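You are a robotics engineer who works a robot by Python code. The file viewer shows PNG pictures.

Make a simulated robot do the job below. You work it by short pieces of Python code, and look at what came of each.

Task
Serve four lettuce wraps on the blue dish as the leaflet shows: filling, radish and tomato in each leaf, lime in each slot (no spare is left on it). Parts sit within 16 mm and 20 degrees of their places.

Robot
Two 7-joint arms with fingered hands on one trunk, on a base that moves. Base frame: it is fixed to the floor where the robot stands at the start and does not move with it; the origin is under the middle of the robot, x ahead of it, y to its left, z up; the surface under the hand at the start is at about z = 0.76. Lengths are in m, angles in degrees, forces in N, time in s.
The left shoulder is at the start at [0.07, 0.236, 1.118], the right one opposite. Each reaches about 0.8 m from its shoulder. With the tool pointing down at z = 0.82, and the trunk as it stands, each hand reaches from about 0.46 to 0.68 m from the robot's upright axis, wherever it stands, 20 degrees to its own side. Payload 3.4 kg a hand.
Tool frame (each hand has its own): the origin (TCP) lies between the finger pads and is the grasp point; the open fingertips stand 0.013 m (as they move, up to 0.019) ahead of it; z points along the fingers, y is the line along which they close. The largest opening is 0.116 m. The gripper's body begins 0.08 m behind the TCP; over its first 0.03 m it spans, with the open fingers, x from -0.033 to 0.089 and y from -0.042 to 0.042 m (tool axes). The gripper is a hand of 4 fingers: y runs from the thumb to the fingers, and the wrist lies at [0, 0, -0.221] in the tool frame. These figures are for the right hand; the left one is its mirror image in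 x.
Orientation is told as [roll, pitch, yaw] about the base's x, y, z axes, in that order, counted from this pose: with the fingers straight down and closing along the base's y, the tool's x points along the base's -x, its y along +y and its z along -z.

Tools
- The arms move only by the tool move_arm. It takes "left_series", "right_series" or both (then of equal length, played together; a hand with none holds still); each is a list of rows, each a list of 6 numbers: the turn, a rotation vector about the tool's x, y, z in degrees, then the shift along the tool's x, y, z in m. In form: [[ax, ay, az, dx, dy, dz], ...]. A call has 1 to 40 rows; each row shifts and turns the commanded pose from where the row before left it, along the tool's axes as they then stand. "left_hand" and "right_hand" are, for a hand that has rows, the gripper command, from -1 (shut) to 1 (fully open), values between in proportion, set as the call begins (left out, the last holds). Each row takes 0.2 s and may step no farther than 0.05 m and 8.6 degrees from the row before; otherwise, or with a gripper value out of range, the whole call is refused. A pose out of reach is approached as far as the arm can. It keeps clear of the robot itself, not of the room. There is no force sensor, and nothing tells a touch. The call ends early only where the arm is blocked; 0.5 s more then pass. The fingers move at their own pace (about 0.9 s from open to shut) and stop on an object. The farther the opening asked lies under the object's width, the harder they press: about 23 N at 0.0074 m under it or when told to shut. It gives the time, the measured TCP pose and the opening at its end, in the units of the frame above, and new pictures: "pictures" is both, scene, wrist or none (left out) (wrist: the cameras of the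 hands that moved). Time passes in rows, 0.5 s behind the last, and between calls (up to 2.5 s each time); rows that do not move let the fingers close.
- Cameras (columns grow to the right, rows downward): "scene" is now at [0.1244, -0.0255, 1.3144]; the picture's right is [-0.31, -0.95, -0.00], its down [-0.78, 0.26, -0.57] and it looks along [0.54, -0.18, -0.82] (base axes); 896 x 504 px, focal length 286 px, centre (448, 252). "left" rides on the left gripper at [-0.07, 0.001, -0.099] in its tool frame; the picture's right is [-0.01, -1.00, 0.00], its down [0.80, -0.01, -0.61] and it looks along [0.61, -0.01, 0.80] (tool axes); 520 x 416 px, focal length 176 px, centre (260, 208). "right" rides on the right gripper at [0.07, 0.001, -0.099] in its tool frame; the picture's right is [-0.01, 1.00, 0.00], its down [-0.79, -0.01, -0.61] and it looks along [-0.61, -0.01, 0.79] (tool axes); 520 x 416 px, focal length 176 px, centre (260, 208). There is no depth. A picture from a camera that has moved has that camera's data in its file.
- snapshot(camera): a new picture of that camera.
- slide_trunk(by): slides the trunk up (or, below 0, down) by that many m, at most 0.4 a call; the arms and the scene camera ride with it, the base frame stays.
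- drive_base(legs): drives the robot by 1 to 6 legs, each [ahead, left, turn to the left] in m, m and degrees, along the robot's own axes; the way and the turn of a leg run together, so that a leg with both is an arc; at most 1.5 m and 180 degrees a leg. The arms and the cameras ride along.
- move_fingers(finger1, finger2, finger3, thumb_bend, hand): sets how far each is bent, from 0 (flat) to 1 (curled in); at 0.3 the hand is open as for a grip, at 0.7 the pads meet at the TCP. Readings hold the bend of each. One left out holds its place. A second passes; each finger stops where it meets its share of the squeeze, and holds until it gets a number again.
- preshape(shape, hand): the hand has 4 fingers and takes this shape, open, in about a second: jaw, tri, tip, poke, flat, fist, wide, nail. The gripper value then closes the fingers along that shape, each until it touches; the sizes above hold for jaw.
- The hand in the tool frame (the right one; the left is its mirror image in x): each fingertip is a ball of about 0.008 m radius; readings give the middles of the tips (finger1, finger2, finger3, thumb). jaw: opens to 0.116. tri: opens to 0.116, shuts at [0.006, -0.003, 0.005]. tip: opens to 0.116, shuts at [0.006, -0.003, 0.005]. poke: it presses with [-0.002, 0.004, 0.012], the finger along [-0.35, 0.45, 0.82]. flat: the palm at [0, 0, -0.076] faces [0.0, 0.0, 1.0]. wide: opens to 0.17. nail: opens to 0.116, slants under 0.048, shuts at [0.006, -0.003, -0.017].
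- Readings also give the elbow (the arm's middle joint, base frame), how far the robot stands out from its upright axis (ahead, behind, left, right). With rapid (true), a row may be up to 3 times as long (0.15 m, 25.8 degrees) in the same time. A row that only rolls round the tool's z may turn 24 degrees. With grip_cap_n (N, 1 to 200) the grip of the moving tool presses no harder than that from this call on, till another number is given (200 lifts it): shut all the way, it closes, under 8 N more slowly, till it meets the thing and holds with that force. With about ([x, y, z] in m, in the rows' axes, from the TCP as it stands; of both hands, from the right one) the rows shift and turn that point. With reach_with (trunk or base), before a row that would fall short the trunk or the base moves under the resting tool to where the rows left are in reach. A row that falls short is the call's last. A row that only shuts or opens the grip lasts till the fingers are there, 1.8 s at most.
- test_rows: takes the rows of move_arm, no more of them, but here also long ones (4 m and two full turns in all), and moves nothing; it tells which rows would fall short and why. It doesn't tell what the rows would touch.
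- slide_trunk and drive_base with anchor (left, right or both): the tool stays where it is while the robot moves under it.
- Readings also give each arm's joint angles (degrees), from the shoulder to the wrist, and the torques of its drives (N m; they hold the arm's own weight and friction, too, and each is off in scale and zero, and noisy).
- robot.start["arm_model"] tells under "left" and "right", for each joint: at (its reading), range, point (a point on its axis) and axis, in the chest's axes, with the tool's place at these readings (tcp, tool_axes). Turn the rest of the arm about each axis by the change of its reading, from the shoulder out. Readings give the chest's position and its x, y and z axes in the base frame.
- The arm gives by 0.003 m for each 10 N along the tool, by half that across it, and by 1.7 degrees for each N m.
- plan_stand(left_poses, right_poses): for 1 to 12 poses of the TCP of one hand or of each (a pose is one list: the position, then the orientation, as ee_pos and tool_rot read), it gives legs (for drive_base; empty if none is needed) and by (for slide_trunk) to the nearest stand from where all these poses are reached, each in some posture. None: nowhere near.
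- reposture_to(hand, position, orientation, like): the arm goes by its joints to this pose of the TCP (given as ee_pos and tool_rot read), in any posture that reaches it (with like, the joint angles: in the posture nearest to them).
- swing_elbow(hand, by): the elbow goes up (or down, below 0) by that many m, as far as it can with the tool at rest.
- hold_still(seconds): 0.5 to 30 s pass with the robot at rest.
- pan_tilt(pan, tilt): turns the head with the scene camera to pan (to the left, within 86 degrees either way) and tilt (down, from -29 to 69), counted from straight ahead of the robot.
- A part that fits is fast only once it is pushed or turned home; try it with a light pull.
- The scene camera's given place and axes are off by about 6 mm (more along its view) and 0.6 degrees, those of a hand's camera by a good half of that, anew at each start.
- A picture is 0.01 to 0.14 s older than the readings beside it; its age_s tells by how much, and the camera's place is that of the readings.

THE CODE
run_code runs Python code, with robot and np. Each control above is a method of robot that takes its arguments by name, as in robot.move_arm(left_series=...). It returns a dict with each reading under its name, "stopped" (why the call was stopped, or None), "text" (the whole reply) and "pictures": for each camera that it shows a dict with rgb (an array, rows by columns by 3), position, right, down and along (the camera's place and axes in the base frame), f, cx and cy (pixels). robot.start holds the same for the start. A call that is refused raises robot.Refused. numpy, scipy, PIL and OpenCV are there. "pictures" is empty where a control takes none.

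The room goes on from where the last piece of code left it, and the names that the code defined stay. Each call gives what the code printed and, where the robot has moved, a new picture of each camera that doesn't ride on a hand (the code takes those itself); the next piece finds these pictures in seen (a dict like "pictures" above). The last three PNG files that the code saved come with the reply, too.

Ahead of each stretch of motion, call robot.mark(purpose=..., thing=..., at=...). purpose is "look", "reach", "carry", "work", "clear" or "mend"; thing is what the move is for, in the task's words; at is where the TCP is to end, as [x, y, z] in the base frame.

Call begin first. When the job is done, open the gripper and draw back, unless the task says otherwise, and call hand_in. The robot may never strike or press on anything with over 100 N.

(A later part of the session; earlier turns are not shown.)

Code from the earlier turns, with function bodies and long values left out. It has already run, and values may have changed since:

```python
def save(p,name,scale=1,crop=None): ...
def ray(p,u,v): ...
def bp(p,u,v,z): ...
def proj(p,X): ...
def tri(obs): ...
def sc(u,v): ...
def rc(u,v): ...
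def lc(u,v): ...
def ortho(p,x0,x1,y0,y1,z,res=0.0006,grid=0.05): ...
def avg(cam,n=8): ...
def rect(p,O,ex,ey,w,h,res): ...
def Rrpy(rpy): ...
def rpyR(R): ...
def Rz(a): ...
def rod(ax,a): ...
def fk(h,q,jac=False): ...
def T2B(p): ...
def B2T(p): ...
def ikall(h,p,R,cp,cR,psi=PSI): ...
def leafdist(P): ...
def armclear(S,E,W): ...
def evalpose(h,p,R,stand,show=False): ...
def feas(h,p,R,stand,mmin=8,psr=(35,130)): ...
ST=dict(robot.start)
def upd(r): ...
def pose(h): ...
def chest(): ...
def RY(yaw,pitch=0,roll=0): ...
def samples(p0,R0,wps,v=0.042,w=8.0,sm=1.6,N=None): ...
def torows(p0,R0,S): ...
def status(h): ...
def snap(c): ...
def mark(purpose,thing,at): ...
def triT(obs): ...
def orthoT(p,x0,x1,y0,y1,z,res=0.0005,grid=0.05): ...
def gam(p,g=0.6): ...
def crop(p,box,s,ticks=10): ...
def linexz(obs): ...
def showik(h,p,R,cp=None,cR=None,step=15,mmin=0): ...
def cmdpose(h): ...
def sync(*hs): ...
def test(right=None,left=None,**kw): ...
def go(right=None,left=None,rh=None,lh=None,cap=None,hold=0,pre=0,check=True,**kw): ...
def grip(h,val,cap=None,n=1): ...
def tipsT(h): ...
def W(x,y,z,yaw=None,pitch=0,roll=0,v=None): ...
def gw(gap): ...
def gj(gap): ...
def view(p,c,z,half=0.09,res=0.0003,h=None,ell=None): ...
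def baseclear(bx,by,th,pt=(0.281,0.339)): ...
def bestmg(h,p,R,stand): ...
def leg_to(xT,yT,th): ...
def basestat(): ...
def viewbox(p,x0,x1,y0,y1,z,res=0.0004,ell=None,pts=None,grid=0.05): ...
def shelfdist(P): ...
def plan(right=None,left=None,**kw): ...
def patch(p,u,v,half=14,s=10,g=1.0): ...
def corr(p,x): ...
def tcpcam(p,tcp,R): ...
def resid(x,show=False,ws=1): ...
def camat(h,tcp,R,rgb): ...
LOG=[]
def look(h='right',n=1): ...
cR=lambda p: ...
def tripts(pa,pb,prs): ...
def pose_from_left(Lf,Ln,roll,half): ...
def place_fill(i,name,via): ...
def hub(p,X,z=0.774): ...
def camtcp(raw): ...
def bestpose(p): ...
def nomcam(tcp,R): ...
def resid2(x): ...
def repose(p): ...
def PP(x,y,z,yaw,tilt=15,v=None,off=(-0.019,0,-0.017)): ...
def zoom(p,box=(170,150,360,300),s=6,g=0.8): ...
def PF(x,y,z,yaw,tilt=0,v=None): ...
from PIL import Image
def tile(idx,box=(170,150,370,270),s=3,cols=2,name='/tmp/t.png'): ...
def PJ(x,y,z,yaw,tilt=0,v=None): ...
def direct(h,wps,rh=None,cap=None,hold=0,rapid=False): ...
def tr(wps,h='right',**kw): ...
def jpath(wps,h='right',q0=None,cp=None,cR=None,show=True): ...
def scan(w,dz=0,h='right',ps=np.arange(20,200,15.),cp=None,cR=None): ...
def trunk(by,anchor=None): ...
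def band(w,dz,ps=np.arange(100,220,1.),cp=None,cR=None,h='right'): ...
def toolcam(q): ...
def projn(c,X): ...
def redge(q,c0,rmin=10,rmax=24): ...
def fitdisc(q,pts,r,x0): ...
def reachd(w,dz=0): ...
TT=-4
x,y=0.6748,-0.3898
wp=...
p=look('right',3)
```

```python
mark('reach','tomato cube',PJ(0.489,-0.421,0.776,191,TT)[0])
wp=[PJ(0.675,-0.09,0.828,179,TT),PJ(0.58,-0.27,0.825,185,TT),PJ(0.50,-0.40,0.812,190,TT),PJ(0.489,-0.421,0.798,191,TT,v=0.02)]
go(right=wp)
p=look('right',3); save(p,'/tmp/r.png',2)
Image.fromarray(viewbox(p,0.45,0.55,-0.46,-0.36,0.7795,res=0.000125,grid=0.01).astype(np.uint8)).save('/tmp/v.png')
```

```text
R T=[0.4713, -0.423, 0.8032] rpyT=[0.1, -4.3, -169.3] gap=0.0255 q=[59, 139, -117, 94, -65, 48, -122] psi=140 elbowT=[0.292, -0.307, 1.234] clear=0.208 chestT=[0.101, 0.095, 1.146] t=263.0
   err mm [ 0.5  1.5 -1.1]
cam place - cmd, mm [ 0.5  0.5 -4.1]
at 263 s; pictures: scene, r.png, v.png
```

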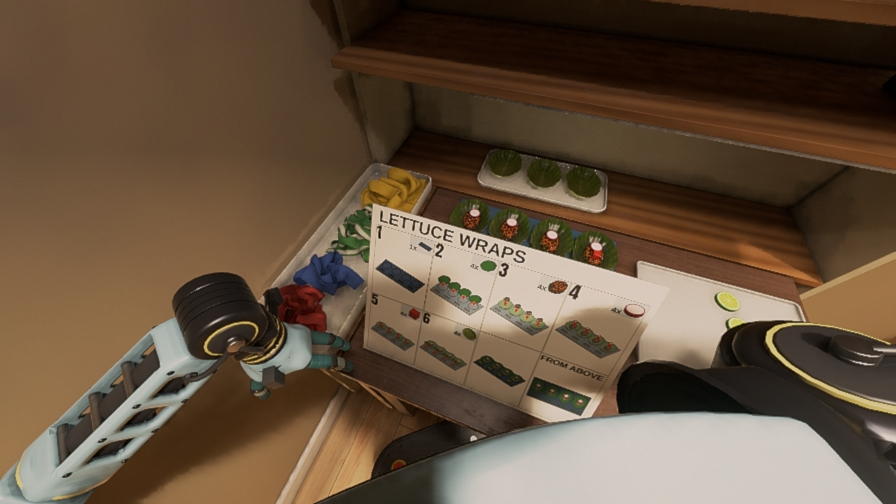

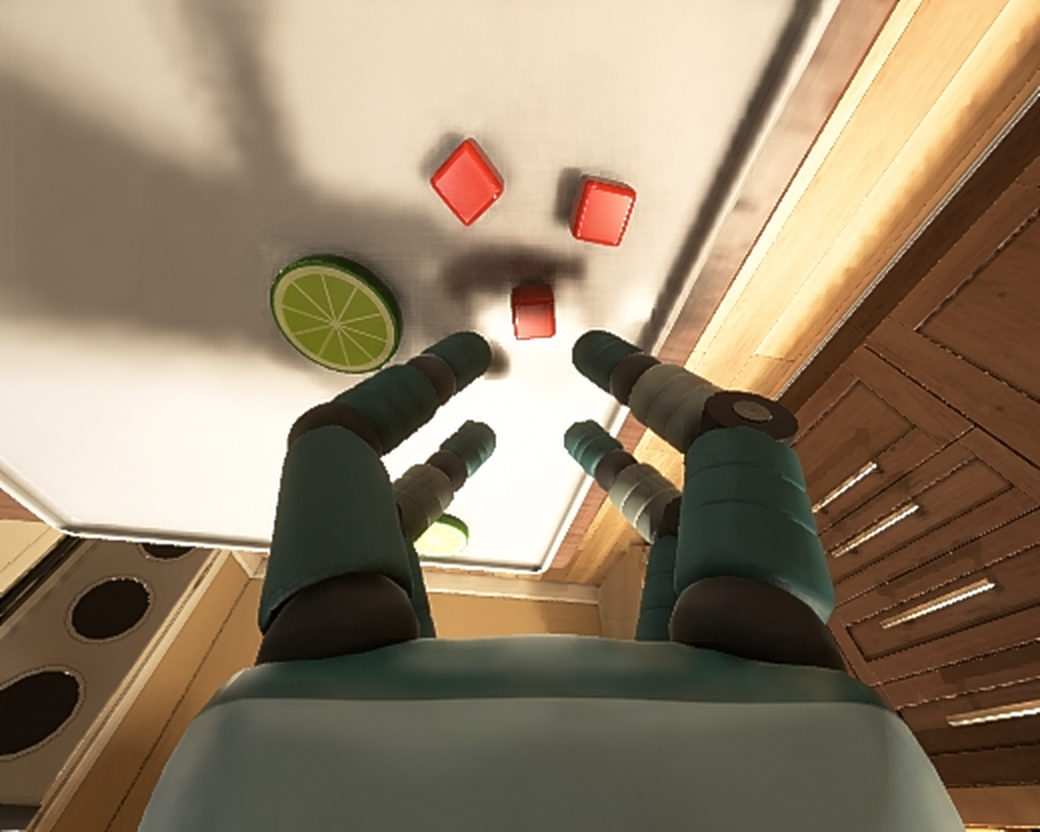

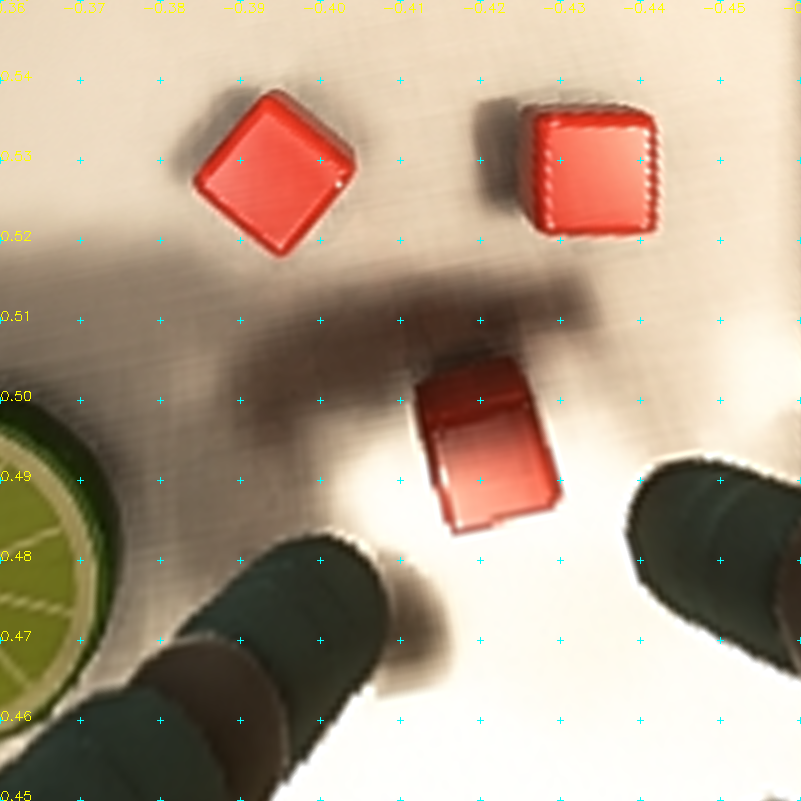

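```python
x,y,yw=0.4921,-0.4218,195.5
go(right=[PJ(x,y,0.787,yw,TT,v=0.009),PJ(x,y,0.7767,yw,TT,v=0.006)])
direct('right',[PJ(x,y,0.7767,yw,TT)],rh=gj(0.008),cap=3,hold=2)
p=look('right',2)
tile([82,len(LOG)-1],box=(205,130,325,240),s=5)
tp=np.array(ST['right_fingertips']);print(tp[0,1]-tp[3,1])
assert 0.025<tp[0,1]-tp[3,1]<0.032
wp=[PJ(x+0.001,y+0.002,0.794,yw,TT,v=0.014),PJ(0.53,-0.35,0.82,192,TT),PJ(0.655,-0.15,0.83,183,TT),PJ(0.684,-0.04,0.831,178,TT),PJ(0.686,0.035,0.829,178,TT),PJ(0.687,0.0615,0.818,178,TT,v=0.02)]
mark('carry','tomato cube',PJ(0.687,0.0615,0.8075,178,TT)[0])
go(right=wp)
p=look('right',3); save(gam(p,0.7),'/tmp/r.png',2)
Image.fromarray(viewbox(gam(p,0.6),0.64,0.74,-0.07,0.20,0.802,res=0.0002,grid=0.01).astype(np.uint8)).save('/tmp/v.png')
```

```text
R T=[0.474, -0.4266, 0.7818] rpyT=[-0.1, -4.1, -164.3] gap=0.0255 q=[62, 136, -120, 91, -66, 46, -127] psi=141 elbowT=[0.303, -0.31, 1.216] clear=0.208 chestT=[0.101, 0.095, 1.146] t=264.2
   err mm [-0.2  0.1 -1.2]
R T=[0.4738, -0.4265, 0.7815] rpyT=[-0.1, -4.1, -164.4] gap=0.0123 q=[62, 136, -120, 91, -66, 46, -127] psi=141 elbowT=[0.303, -0.311, 1.217] clear=0.208 chestT=[0.101, 0.095, 1.146] t=265.4
   err mm [-0.3  0.2 -1.5] tips [[0.0181, 0.0151, 0.0035], [-0.0186, 0.011, 0.0019], [-0.0187, -0.0103, 0.0037], [0.0194, -0.0145, 0.0041]]
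cam place - cmd, mm [-0.5  0.9 -3.2]
0.0296
R T=[0.6701, 0.0635, 0.8222] rpyT=[0.1, -4.2, 178.0] gap=0.0116 q=[48, 74, -59, 102, -99, 84, -25] psi=88 elbowT=[0.526, -0.195, 1.093] clear=0.131 chestT=[0.104, 0.097, 1.148] t=269.5
   err mm [ 1.7  1.3 -2.1]
cam place - cmd, mm [ 1.1  3.3 -3.2]
at 270 s; pictures: scene, t.png, r.png, v.png
```

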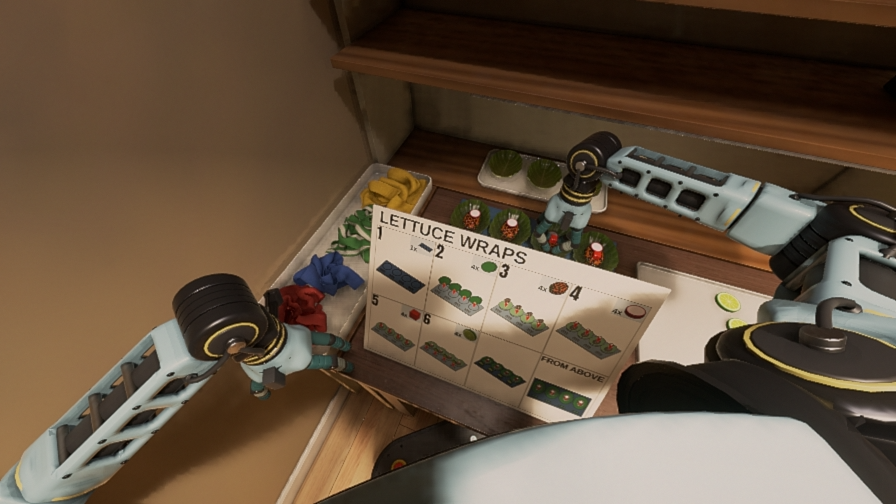

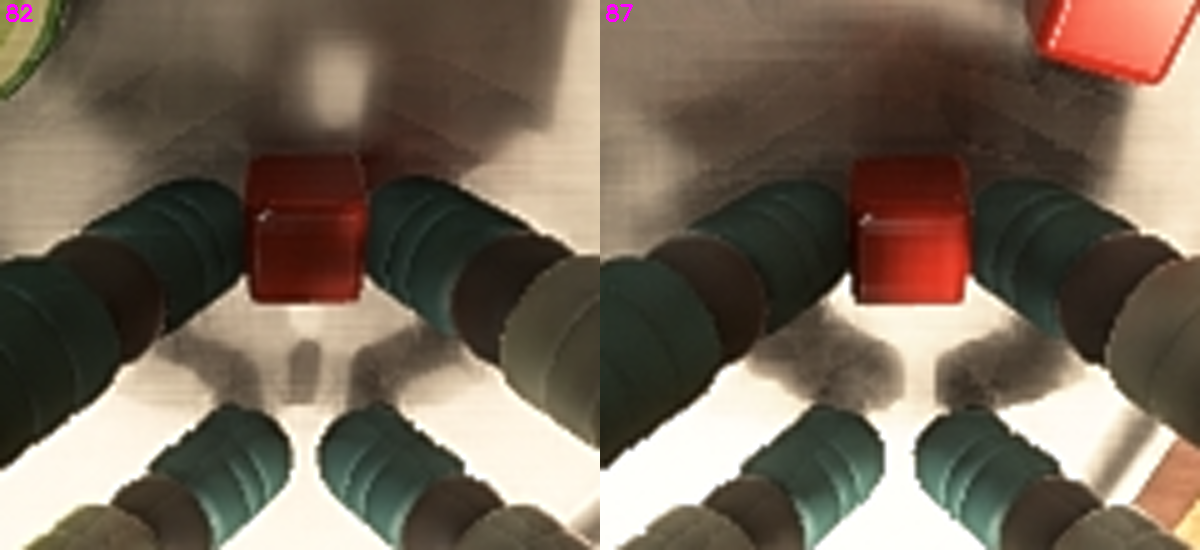

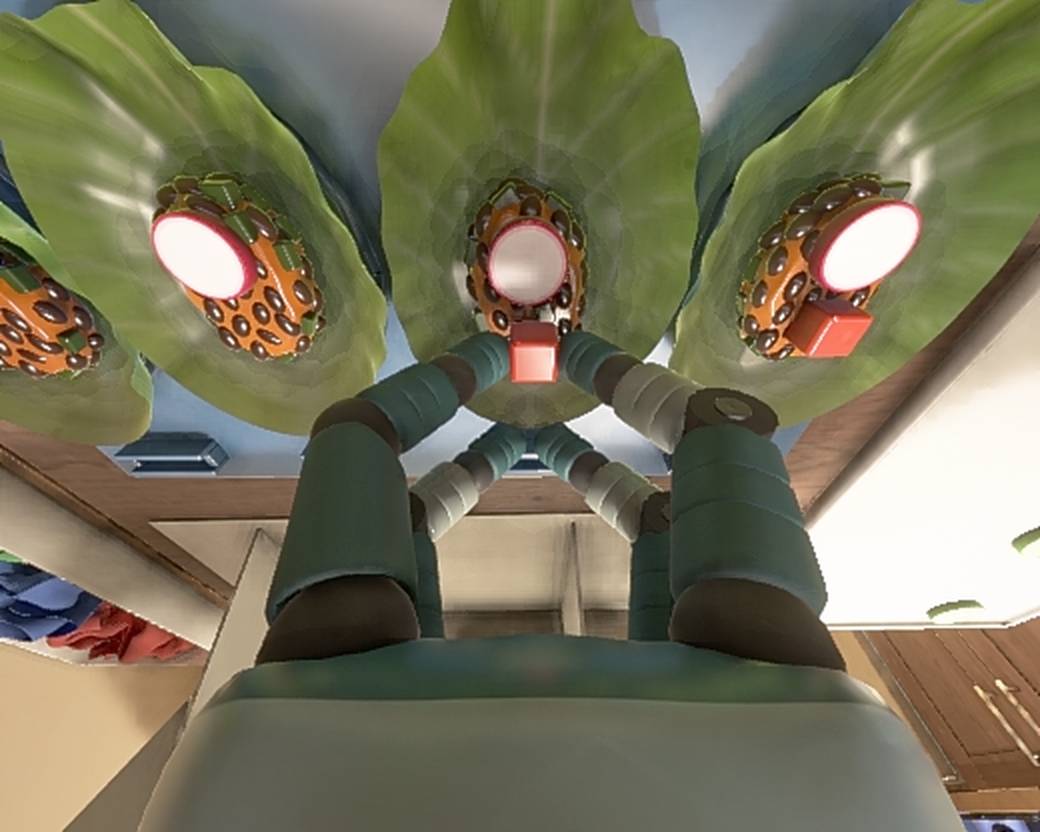

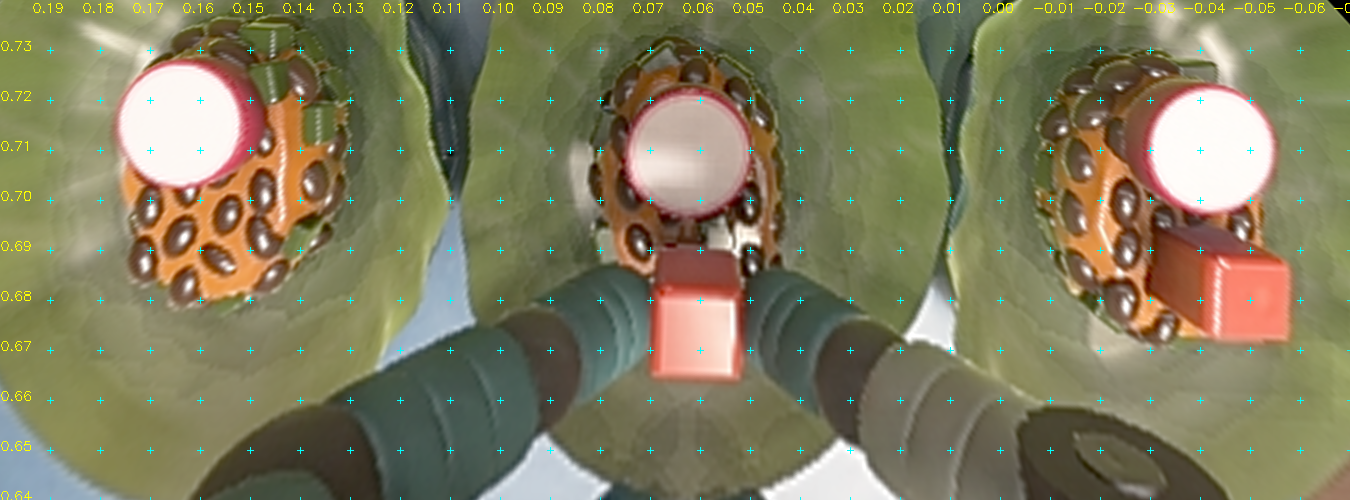

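```python
x,y=0.6868,0.0622
go(right=[PJ(x,y,0.8078,178,TT,v=0.006)])
mark('clear','tomato cube',PJ(x,y,0.826,178,TT)[0])
direct('right',[PJ(x,y,0.808,178,TT),PJ(x,y,0.809,178,TT),PJ(x,y,0.8165,178,TT),PJ(x-0.0005,y,0.826,178,TT)],rh=gj(0.024))
p=look('right',2); save(gam(p,0.7),'/tmp/a.png',2)
mark('reach','tomato cube',PJ(0.5281,-0.3943,0.776,138.7,TT)[0])
wp=[PJ(0.685,0.03,0.831,178,TT),PJ(0.675,-0.10,0.831,172,TT),PJ(0.60,-0.27,0.825,152,TT),PJ(0.536,-0.38,0.812,140,TT),PJ(0.5281,-0.3943,0.798,138.7,TT,v=0.02)]
go(right=wp)
p=look('right',3); save(p,'/tmp/r.png',2)
Image.fromarray(viewbox(p,0.46,0.56,-0.45,-0.33,0.7795,res=0.000125,grid=0.01).astype(np.uint8)).save('/tmp/v.png')
```

```text
R T=[0.6687, 0.0631, 0.8121] rpyT=[0.1, -4.2, 178.0] gap=0.0116 q=[47, 74, -60, 101, -100, 82, -25] psi=88 elbowT=[0.524, -0.196, 1.089] clear=0.130 chestT=[0.104, 0.097, 1.148] t=270.8
   err mm [ 0.5  0.2 -2. ]
R T=[0.6686, 0.063, 0.8312] rpyT=[0.1, -4.2, 178.0] gap=0.0239 q=[48, 75, -58, 103, -98, 85, -24] psi=87 elbowT=[0.527, -0.196, 1.094] clear=0.131 chestT=[0.103, 0.097, 1.148] t=272.7
   err mm [ 0.9  0.1 -1.1] tips [[0.0189, 0.0199, 0.0047], [-0.0193, 0.0205, 0.0054], [-0.0189, -0.0203, 0.0048], [0.0178, -0.02, 0.0047]]
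cam place - cmd, mm [ 0.5  0.  -3.2]
R T=[0.5142, -0.3805, 0.803] rpyT=[0.0, -4.1, 138.5] gap=0.0240 q=[54, 133, -112, 96, -58, 46, -68] psi=143 elbowT=[0.33, -0.301, 1.238] clear=0.207 chestT=[0.102, 0.096, 1.146] t=276.7
   err mm [ 0.1  1.5 -1.3]
cam place - cmd, mm [ 1.6 -0.4 -3.7]
at 277 s; pictures: scene, a.png, r.png, v.png
```

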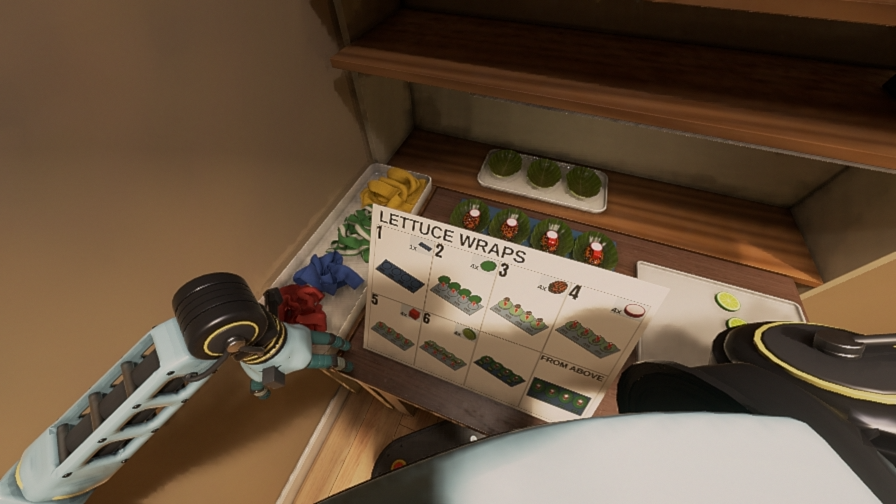

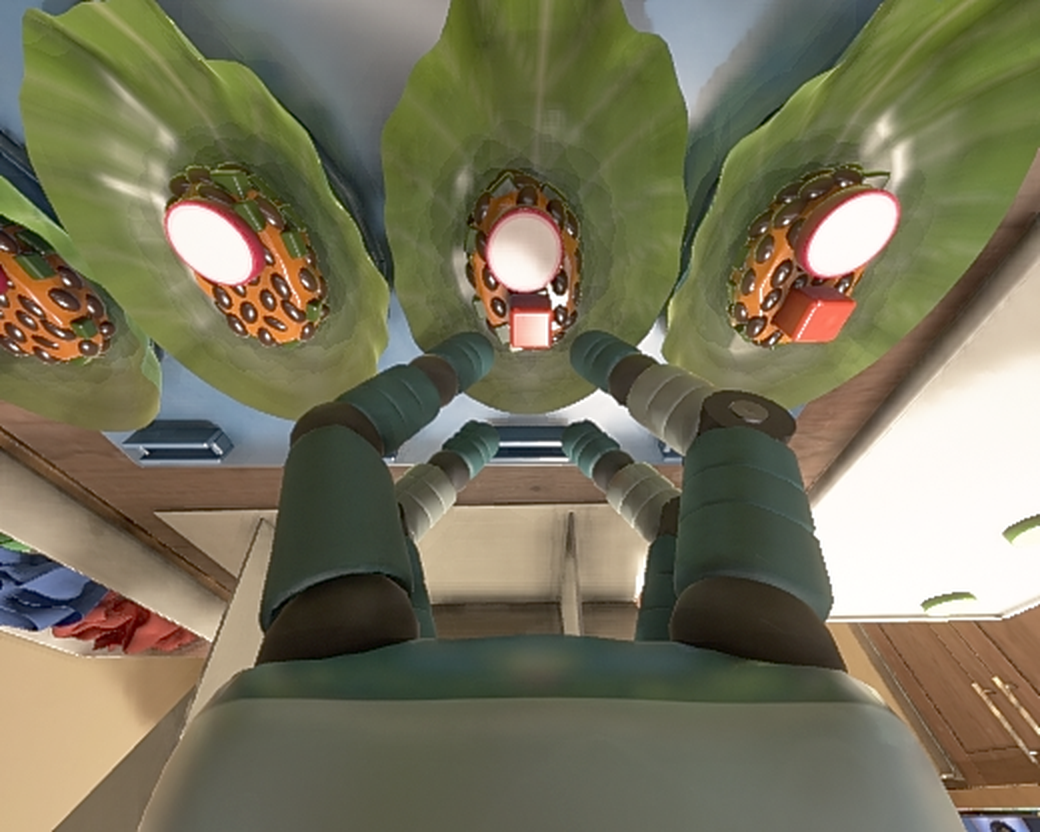

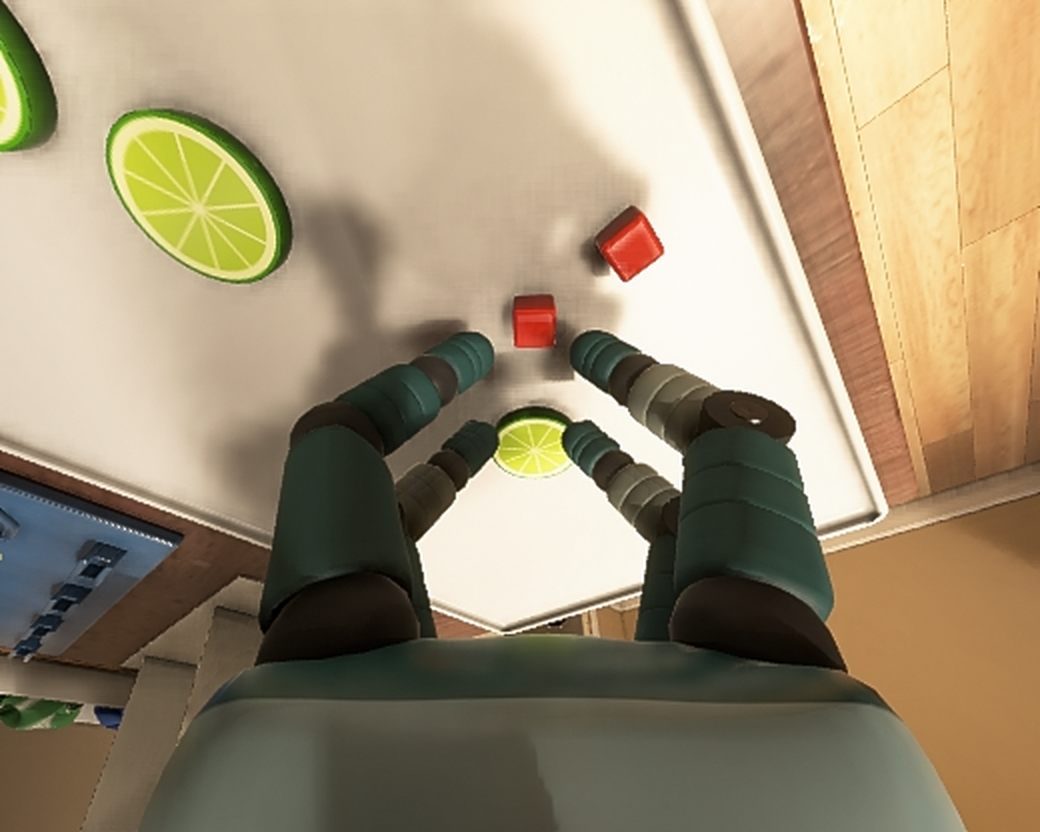

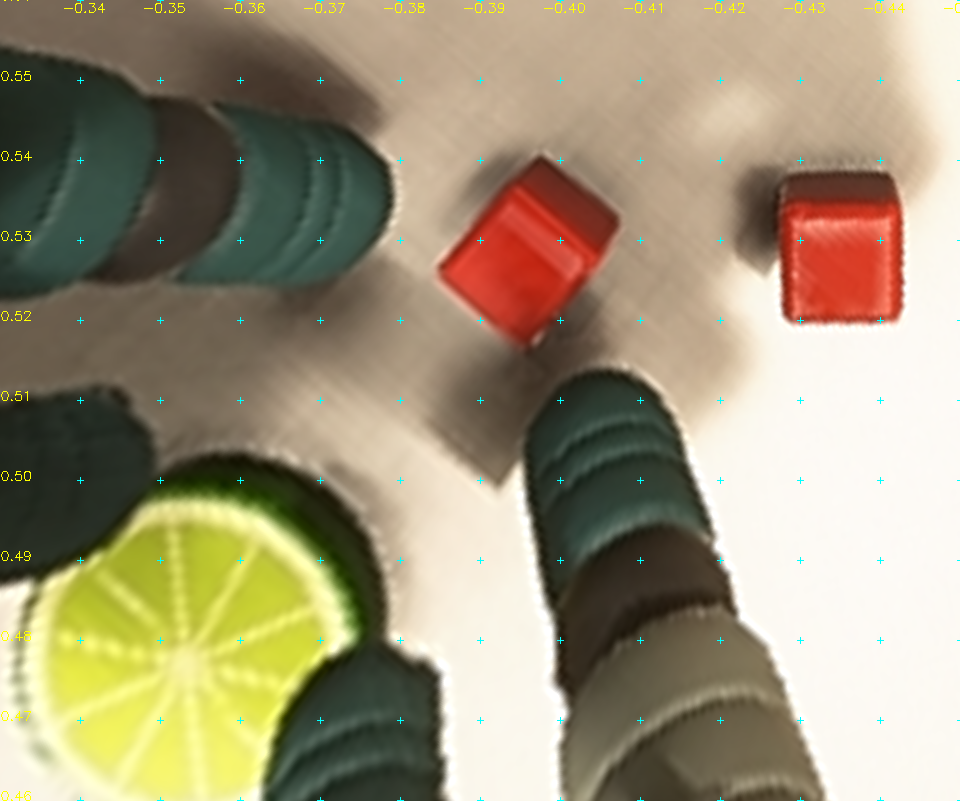

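```python
x,y,yw=0.5271,-0.395,139
go(right=[PJ(x,y,0.787,yw,TT,v=0.009),PJ(x,y,0.7767,yw,TT,v=0.006)])
direct('right',[PJ(x,y,0.7767,yw,TT)],rh=gj(0.008),cap=3,hold=2)
p=look('right',2)
tile([82,len(LOG)-1],box=(205,130,325,240),s=5)
tp=np.array(ST['right_fingertips']);print(tp[0,1]-tp[3,1])
assert 0.025<tp[0,1]-tp[3,1]<0.032
mark('carry','tomato cube',PJ(0.691,0.1635,0.8075,178,TT)[0])
trunk(0.09)
wp=[PJ(0.58,-0.29,0.85,152,TT),PJ(0.665,-0.14,0.834,172,TT),PJ(0.68,-0.04,0.832,178,TT),PJ(0.684,0.135,0.831,178,TT),PJ(0.6905,0.1635,0.818,178,TT,v=0.02)]
go(right=wp)
p=look('right',3); save(gam(p,0.7),'/tmp/r.png',2)
Image.fromarray(viewbox(gam(p,0.6),0.64,0.74,0.03,0.30,0.802,res=0.0002,grid=0.01).astype(np.uint8)).save('/tmp/v.png')
```

```text
R T=[0.513, -0.3811, 0.7817] rpyT=[-0.1, -4.2, 139.0] gap=0.0240 q=[55, 130, -115, 94, -58, 44, -68] psi=145 elbowT=[0.336, -0.305, 1.229] clear=0.207 chestT=[0.102, 0.096, 1.146] t=278.1
   err mm [-0.1  1.7 -1.3]
R T=[0.5127, -0.3808, 0.7817] rpyT=[-0.1, -4.1, 139.0] gap=0.0113 q=[55, 130, -115, 94, -58, 44, -68] psi=145 elbowT=[0.336, -0.305, 1.229] clear=0.207 chestT=[0.102, 0.096, 1.146] t=279.3
   err mm [-0.3  2.  -1.3] tips [[0.0197, 0.0141, 0.0047], [-0.019, 0.0097, 0.0034], [-0.0187, -0.0098, 0.0032], [0.0184, -0.0139, 0.0058]]
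cam place - cmd, mm [-0.5 -0.1 -2.7]
0.027999999999999997
trunk moved 0.0915 None
R T=[0.5137, -0.3811, 0.8695] rpyT=[-0.1, -4.2, 139.0] gap=0.0106 q=[56, 130, -116, 94, -58, 44, -68] psi=144 elbowT=[0.335, -0.306, 1.317] clear=0.272 chestT=[0.101, 0.096, 1.237] t=280.9
   err mm [ 0.6  1.7 -3.5]
R T=[0.6729, 0.1656, 0.8234] rpyT=[-0.1, -3.9, 178.0] gap=0.0107 q=[59, 52, -80, 81, -103, 74, -20] psi=88 elbowT=[0.555, -0.096, 1.142] clear=0.147 chestT=[0.103, 0.098, 1.236] t=285.4
   err mm [ 1.   1.5 -0.9]
cam place - cmd, mm [ 1.1  1.4 -1.2]
at 285 s; pictures: scene, t.png, r.png, v.png
```

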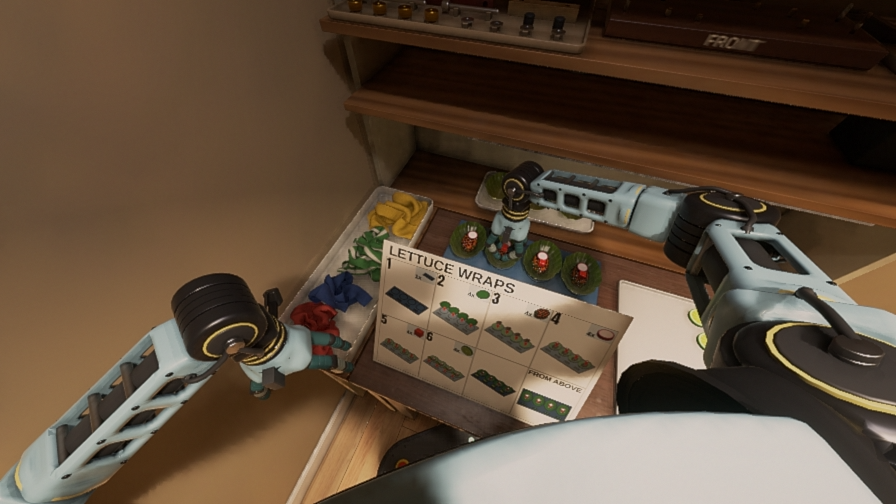

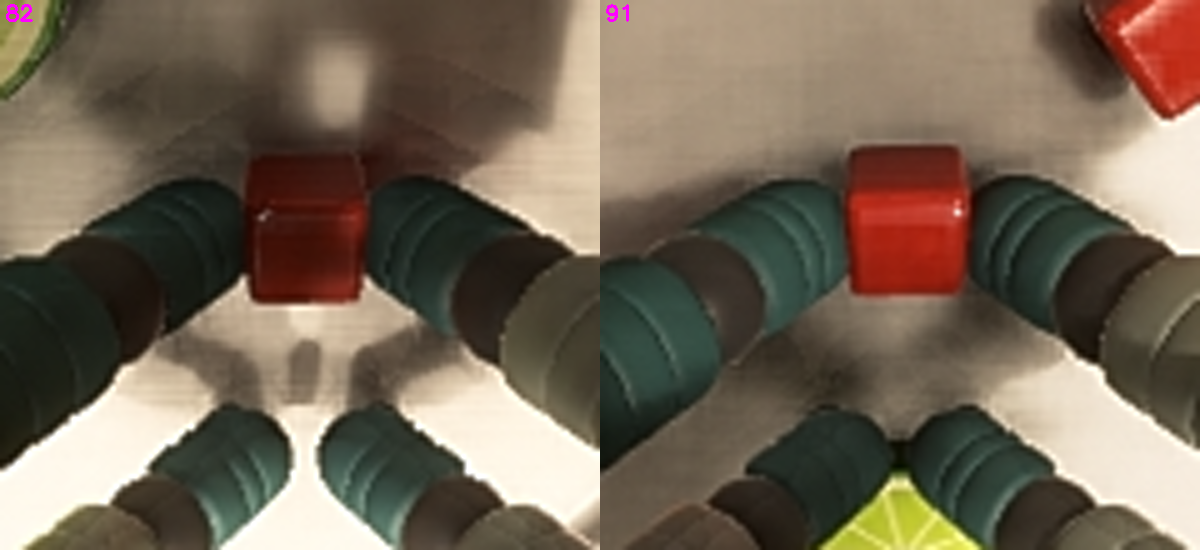

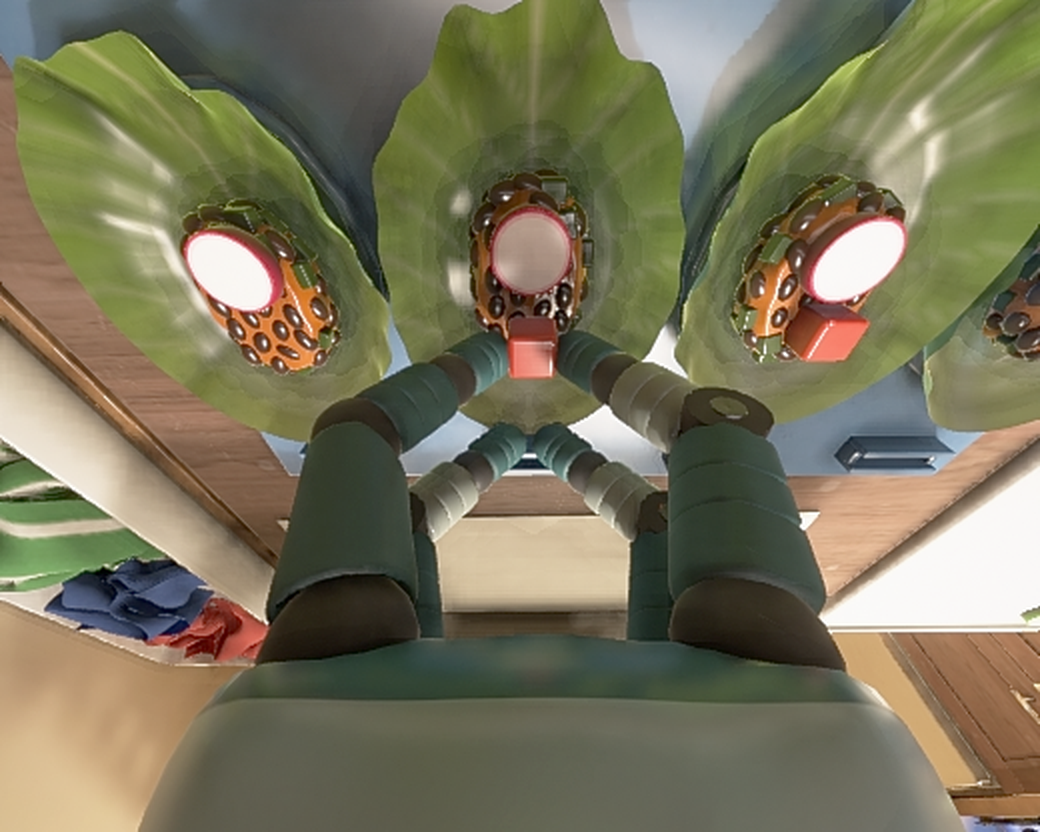

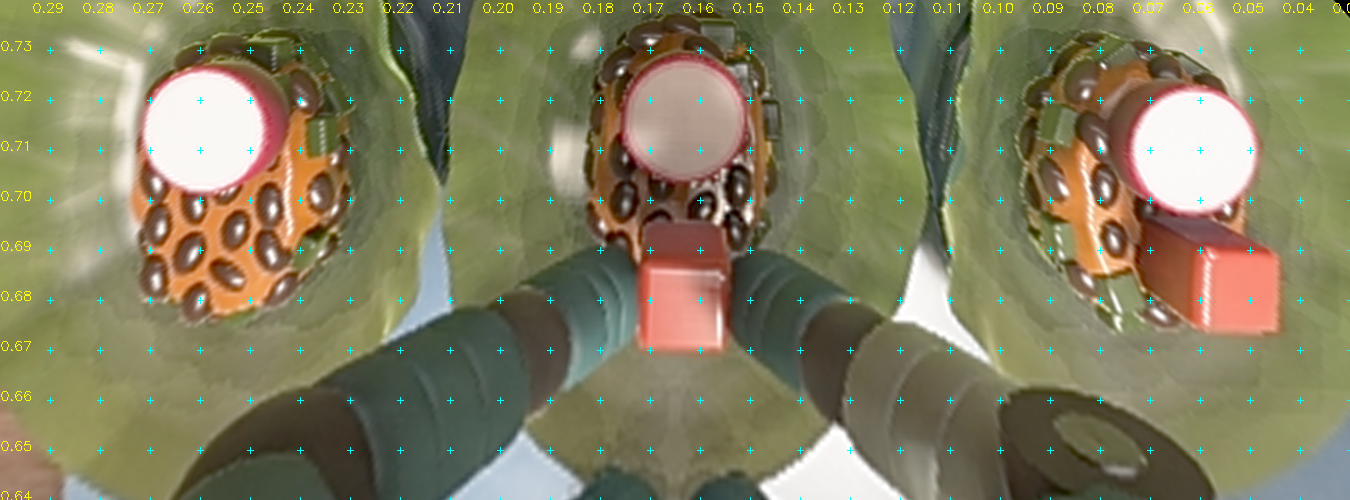

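```python
x,y=0.6905,0.1638
go(right=[PJ(x,y,0.807,178,TT,v=0.006)])
mark('clear','tomato cube',PJ(x,y,0.825,178,TT)[0])
direct('right',[PJ(x,y,0.8073,178,TT),PJ(x,y,0.8083,178,TT),PJ(x,y,0.816,178,TT),PJ(x-0.001,y,0.8255,178,TT)],rh=gj(0.024))
p=look('right',2); save(gam(p,0.7),'/tmp/a.png',2)
mark('reach','tomato cube',PJ(0.5275,-0.435,0.776,180,TT)[0])
wp=[PJ(0.684,0.13,0.831,178,TT),PJ(0.675,-0.10,0.831,178,TT),PJ(0.60,-0.29,0.825,179,TT),PJ(0.536,-0.42,0.812,180,TT),PJ(0.5275,-0.435,0.798,180,TT,v=0.02)]
go(right=wp)
p=look('right',3); save(p,'/tmp/r.png',2)
Image.fromarray(viewbox(p,0.48,0.58,-0.48,-0.38,0.7795,res=0.000125,grid=0.01).astype(np.uint8)).save('/tmp/v.png')
```

```text
R T=[0.6718, 0.1647, 0.8128] rpyT=[0.0, -4.0, 178.1] gap=0.0107 q=[58, 51, -80, 79, -103, 73, -21] psi=87 elbowT=[0.555, -0.091, 1.135] clear=0.141 chestT=[0.103, 0.098, 1.236] t=286.4
   err mm [-0.1  0.2 -0.5]
R T=[0.6719, 0.1663, 0.8301] rpyT=[-0.1, -3.9, 178.0] gap=0.0243 q=[60, 52, -80, 82, -103, 75, -20] psi=87 elbowT=[0.554, -0.095, 1.144] clear=0.149 chestT=[0.103, 0.098, 1.236] t=288.4
   err mm [ 1.   1.9 -1.7] tips [[0.0194, 0.0196, 0.0051], [-0.0187, 0.0189, 0.0039], [-0.0186, -0.0196, 0.0047], [0.0181, -0.0196, 0.0052]]
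cam place - cmd, mm [-0.6  0.6 -2.6]
Traceback (most recent call last):
  File "code124", line 8, in <module>
    go(right=wp)
    ~~^^^^^^^^^^
  File "code19", line 14, in go
    a,end=plan(right,left,**kw)
          ~~~~^^^^^^^^^^^^^^^^^
  File "code30", line 12, in plan
    if a<0.058 or b<0.07: raise RuntimeError('wrist near shelf %.3f / leaflet %.3f'%(a,b))
                          ^^^^^^^^^^^^^^^^^^^^^^^^^^^^^^^^^^^^^^^^^^^^^^^^^^^^^^^^^^^^^^^^
RuntimeError: wrist near shelf 0.057 / leaflet 0.203
at 288 s; pictures: scene, a.png
```

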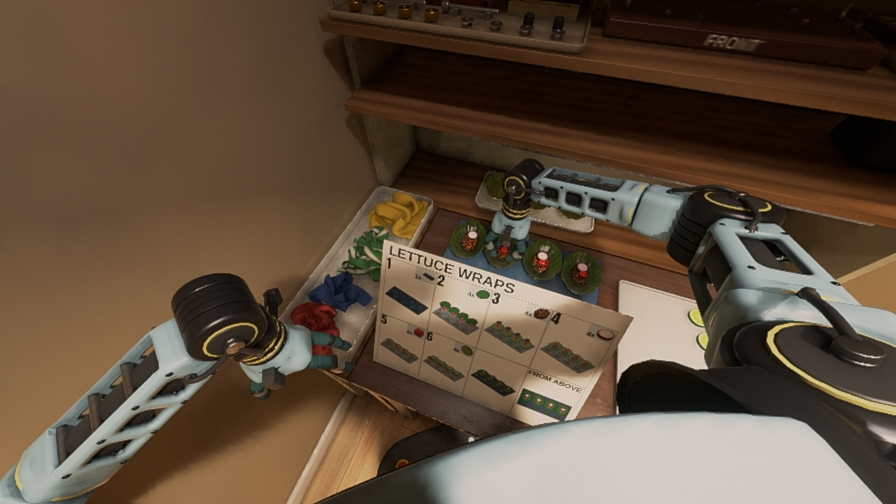

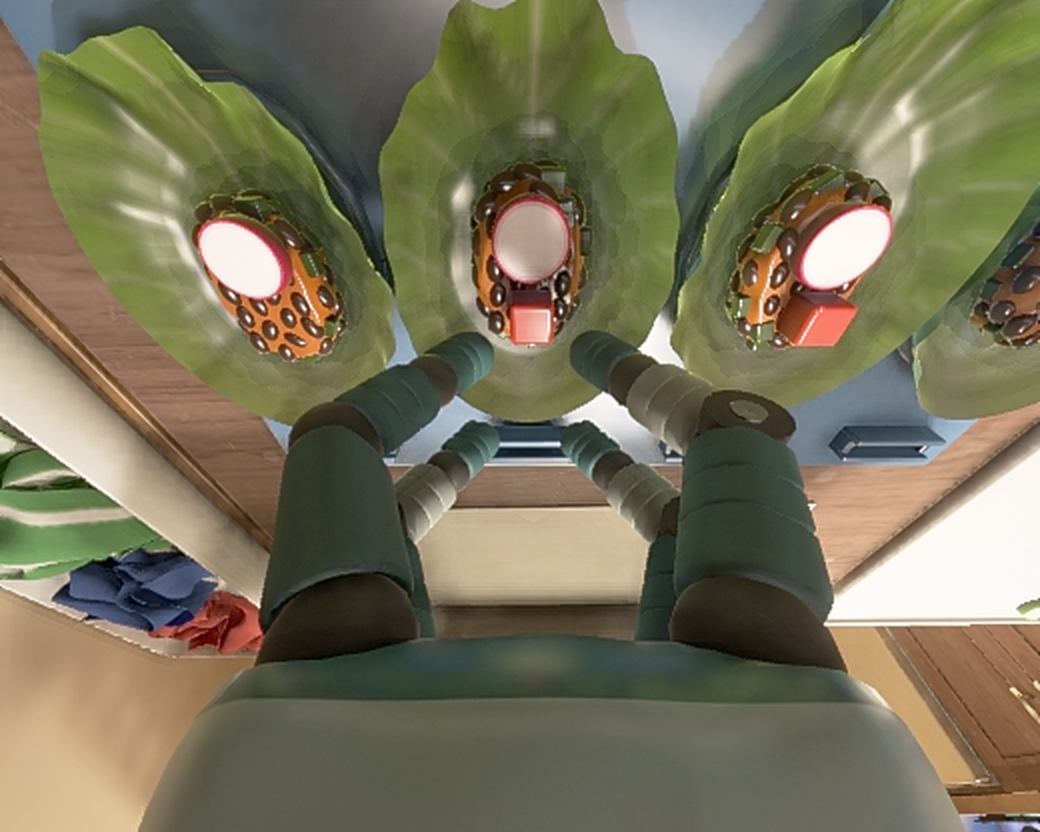

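```python
wp=[PJ(0.672,0.14,0.829,178,TT),PJ(0.665,-0.10,0.831,178,TT),PJ(0.595,-0.29,0.825,179,TT),PJ(0.536,-0.42,0.812,180,TT),PJ(0.5275,-0.435,0.798,180,TT,v=0.02)]
go(right=wp)
p=look('right',3); save(p,'/tmp/r.png',2)
Image.fromarray(viewbox(p,0.48,0.58,-0.48,-0.38,0.7795,res=0.000125,grid=0.01).astype(np.uint8)).save('/tmp/v.png')
```

```text
R T=[0.5099, -0.4336, 0.8011] rpyT=[-0.1, -4.1, 179.9] gap=0.0243 q=[67, 117, -135, 74, -48, 39, -121] psi=154 elbowT=[0.376, -0.311, 1.259] clear=0.269 chestT=[0.101, 0.095, 1.236] t=292.9
   err mm [ 1.   1.4 -3.2]
cam place - cmd, mm [ 1.1  0.  -3.5]
at 293 s; pictures: scene, r.png, v.png
```

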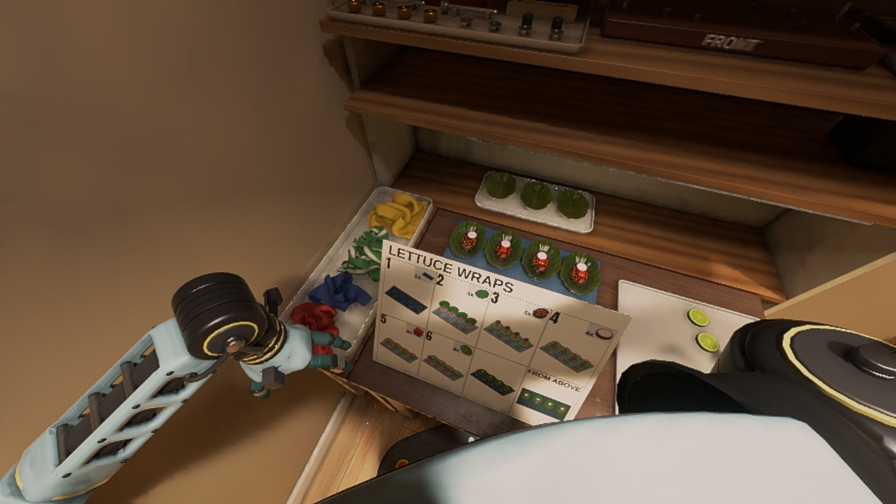

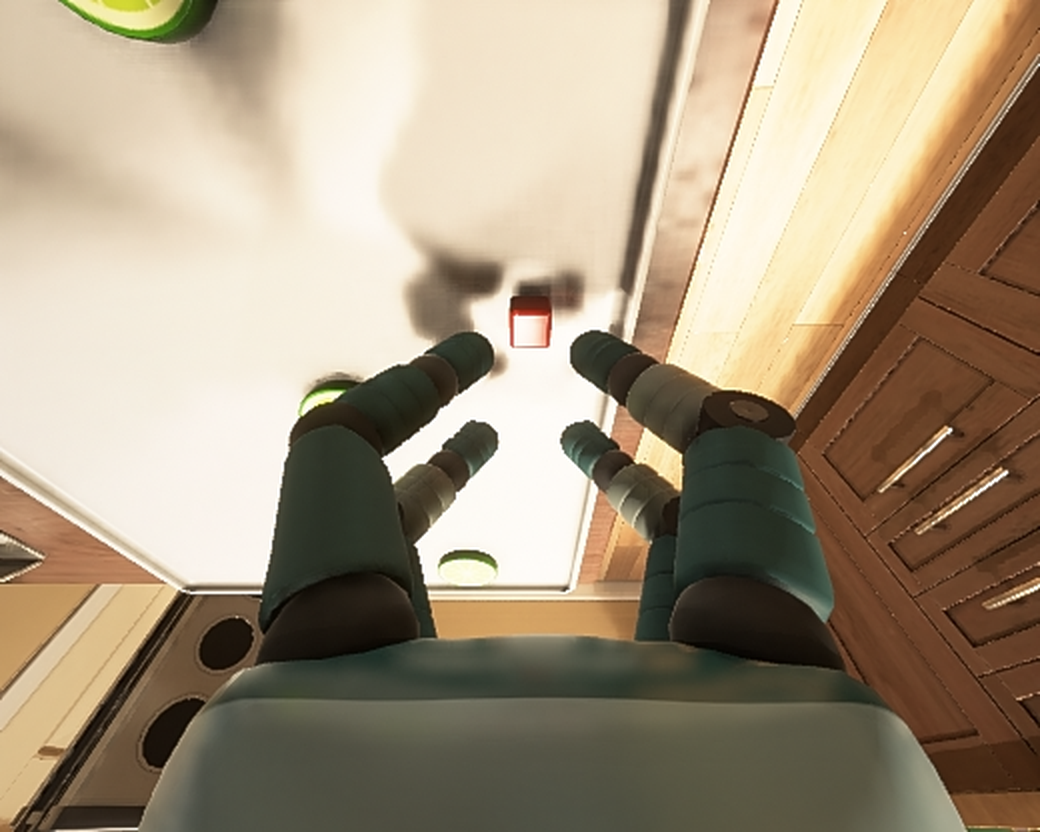

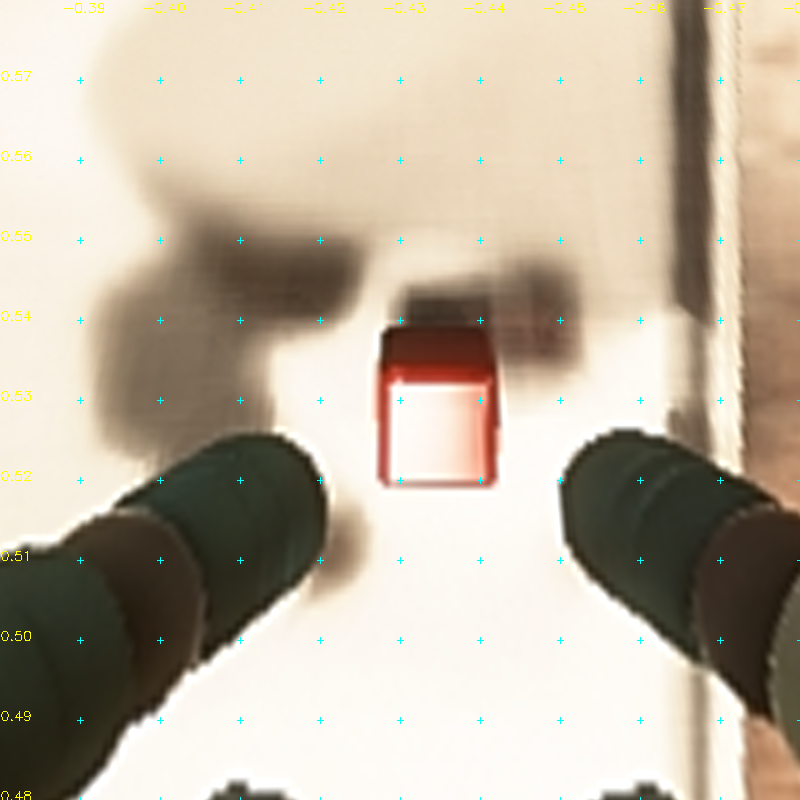

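```python
x,y,yw=0.5275,-0.4346,180
go(right=[PJ(x,y,0.787,yw,TT,v=0.009),PJ(x,y,0.7772,yw,TT,v=0.006)])
direct('right',[PJ(x,y,0.7772,yw,TT)],rh=gj(0.008),cap=3,hold=2)
p=look('right',2)
tile([82,len(LOG)-1],box=(205,130,325,240),s=5)
tp=np.array(ST['right_fingertips']);print(tp[0,1]-tp[3,1])
assert 0.025<tp[0,1]-tp[3,1]<0.032
mark('carry','tomato cube',PJ(0.69,0.2645,0.8075,178,TT)[0])
wp=[PJ(x+0.001,y+0.002,0.794,yw,TT,v=0.014),PJ(0.56,-0.35,0.82,180,TT),PJ(0.66,-0.15,0.832,178,TT),PJ(0.68,-0.04,0.832,178,TT),PJ(0.684,0.235,0.831,178,TT),PJ(0.69,0.2645,0.818,178,TT,v=0.02)]
go(right=wp)
p=look('right',3); save(gam(p,0.7),'/tmp/r.png',2)
Image.fromarray(viewbox(gam(p,0.6),0.64,0.74,0.13,0.32,0.802,res=0.00016,grid=0.01).astype(np.uint8)).save('/tmp/v.png')
```

```text
R T=[0.5084, -0.432, 0.7831] rpyT=[-0.1, -4.1, 179.9] gap=0.0243 q=[72, 114, -142, 71, -45, 37, -123] psi=156 elbowT=[0.383, -0.308, 1.245] clear=0.267 chestT=[0.102, 0.095, 1.236] t=294.3
   err mm [-0.5  2.6 -0.4]
R T=[0.5087, -0.433, 0.7814] rpyT=[0.0, -4.1, 179.9] gap=0.0112 q=[73, 114, -142, 71, -45, 37, -123] psi=157 elbowT=[0.386, -0.308, 1.243] clear=0.267 chestT=[0.101, 0.095, 1.236] t=295.4
   err mm [-0.2  1.6 -2.1] tips [[0.0192, 0.0138, 0.0054], [-0.0191, 0.0103, 0.0026], [-0.0192, -0.0091, 0.0026], [0.0182, -0.0138, 0.0049]]
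cam place - cmd, mm [ 1.2  0.3 -2. ]
0.0276
R T=[0.6722, 0.266, 0.8226] rpyT=[0.0, -4.1, 178.2] gap=0.0112 q=[62, 30, -77, 60, -106, 78, -22] psi=78 elbowT=[0.548, 0.004, 1.124] clear=0.125 chestT=[0.104, 0.098, 1.237] t=300.8
   err mm [ 0.7  0.8 -1.7]
cam place - cmd, mm [ 0.5  0.9 -3.7]
at 301 s; pictures: scene, t.png, r.png, v.png
```

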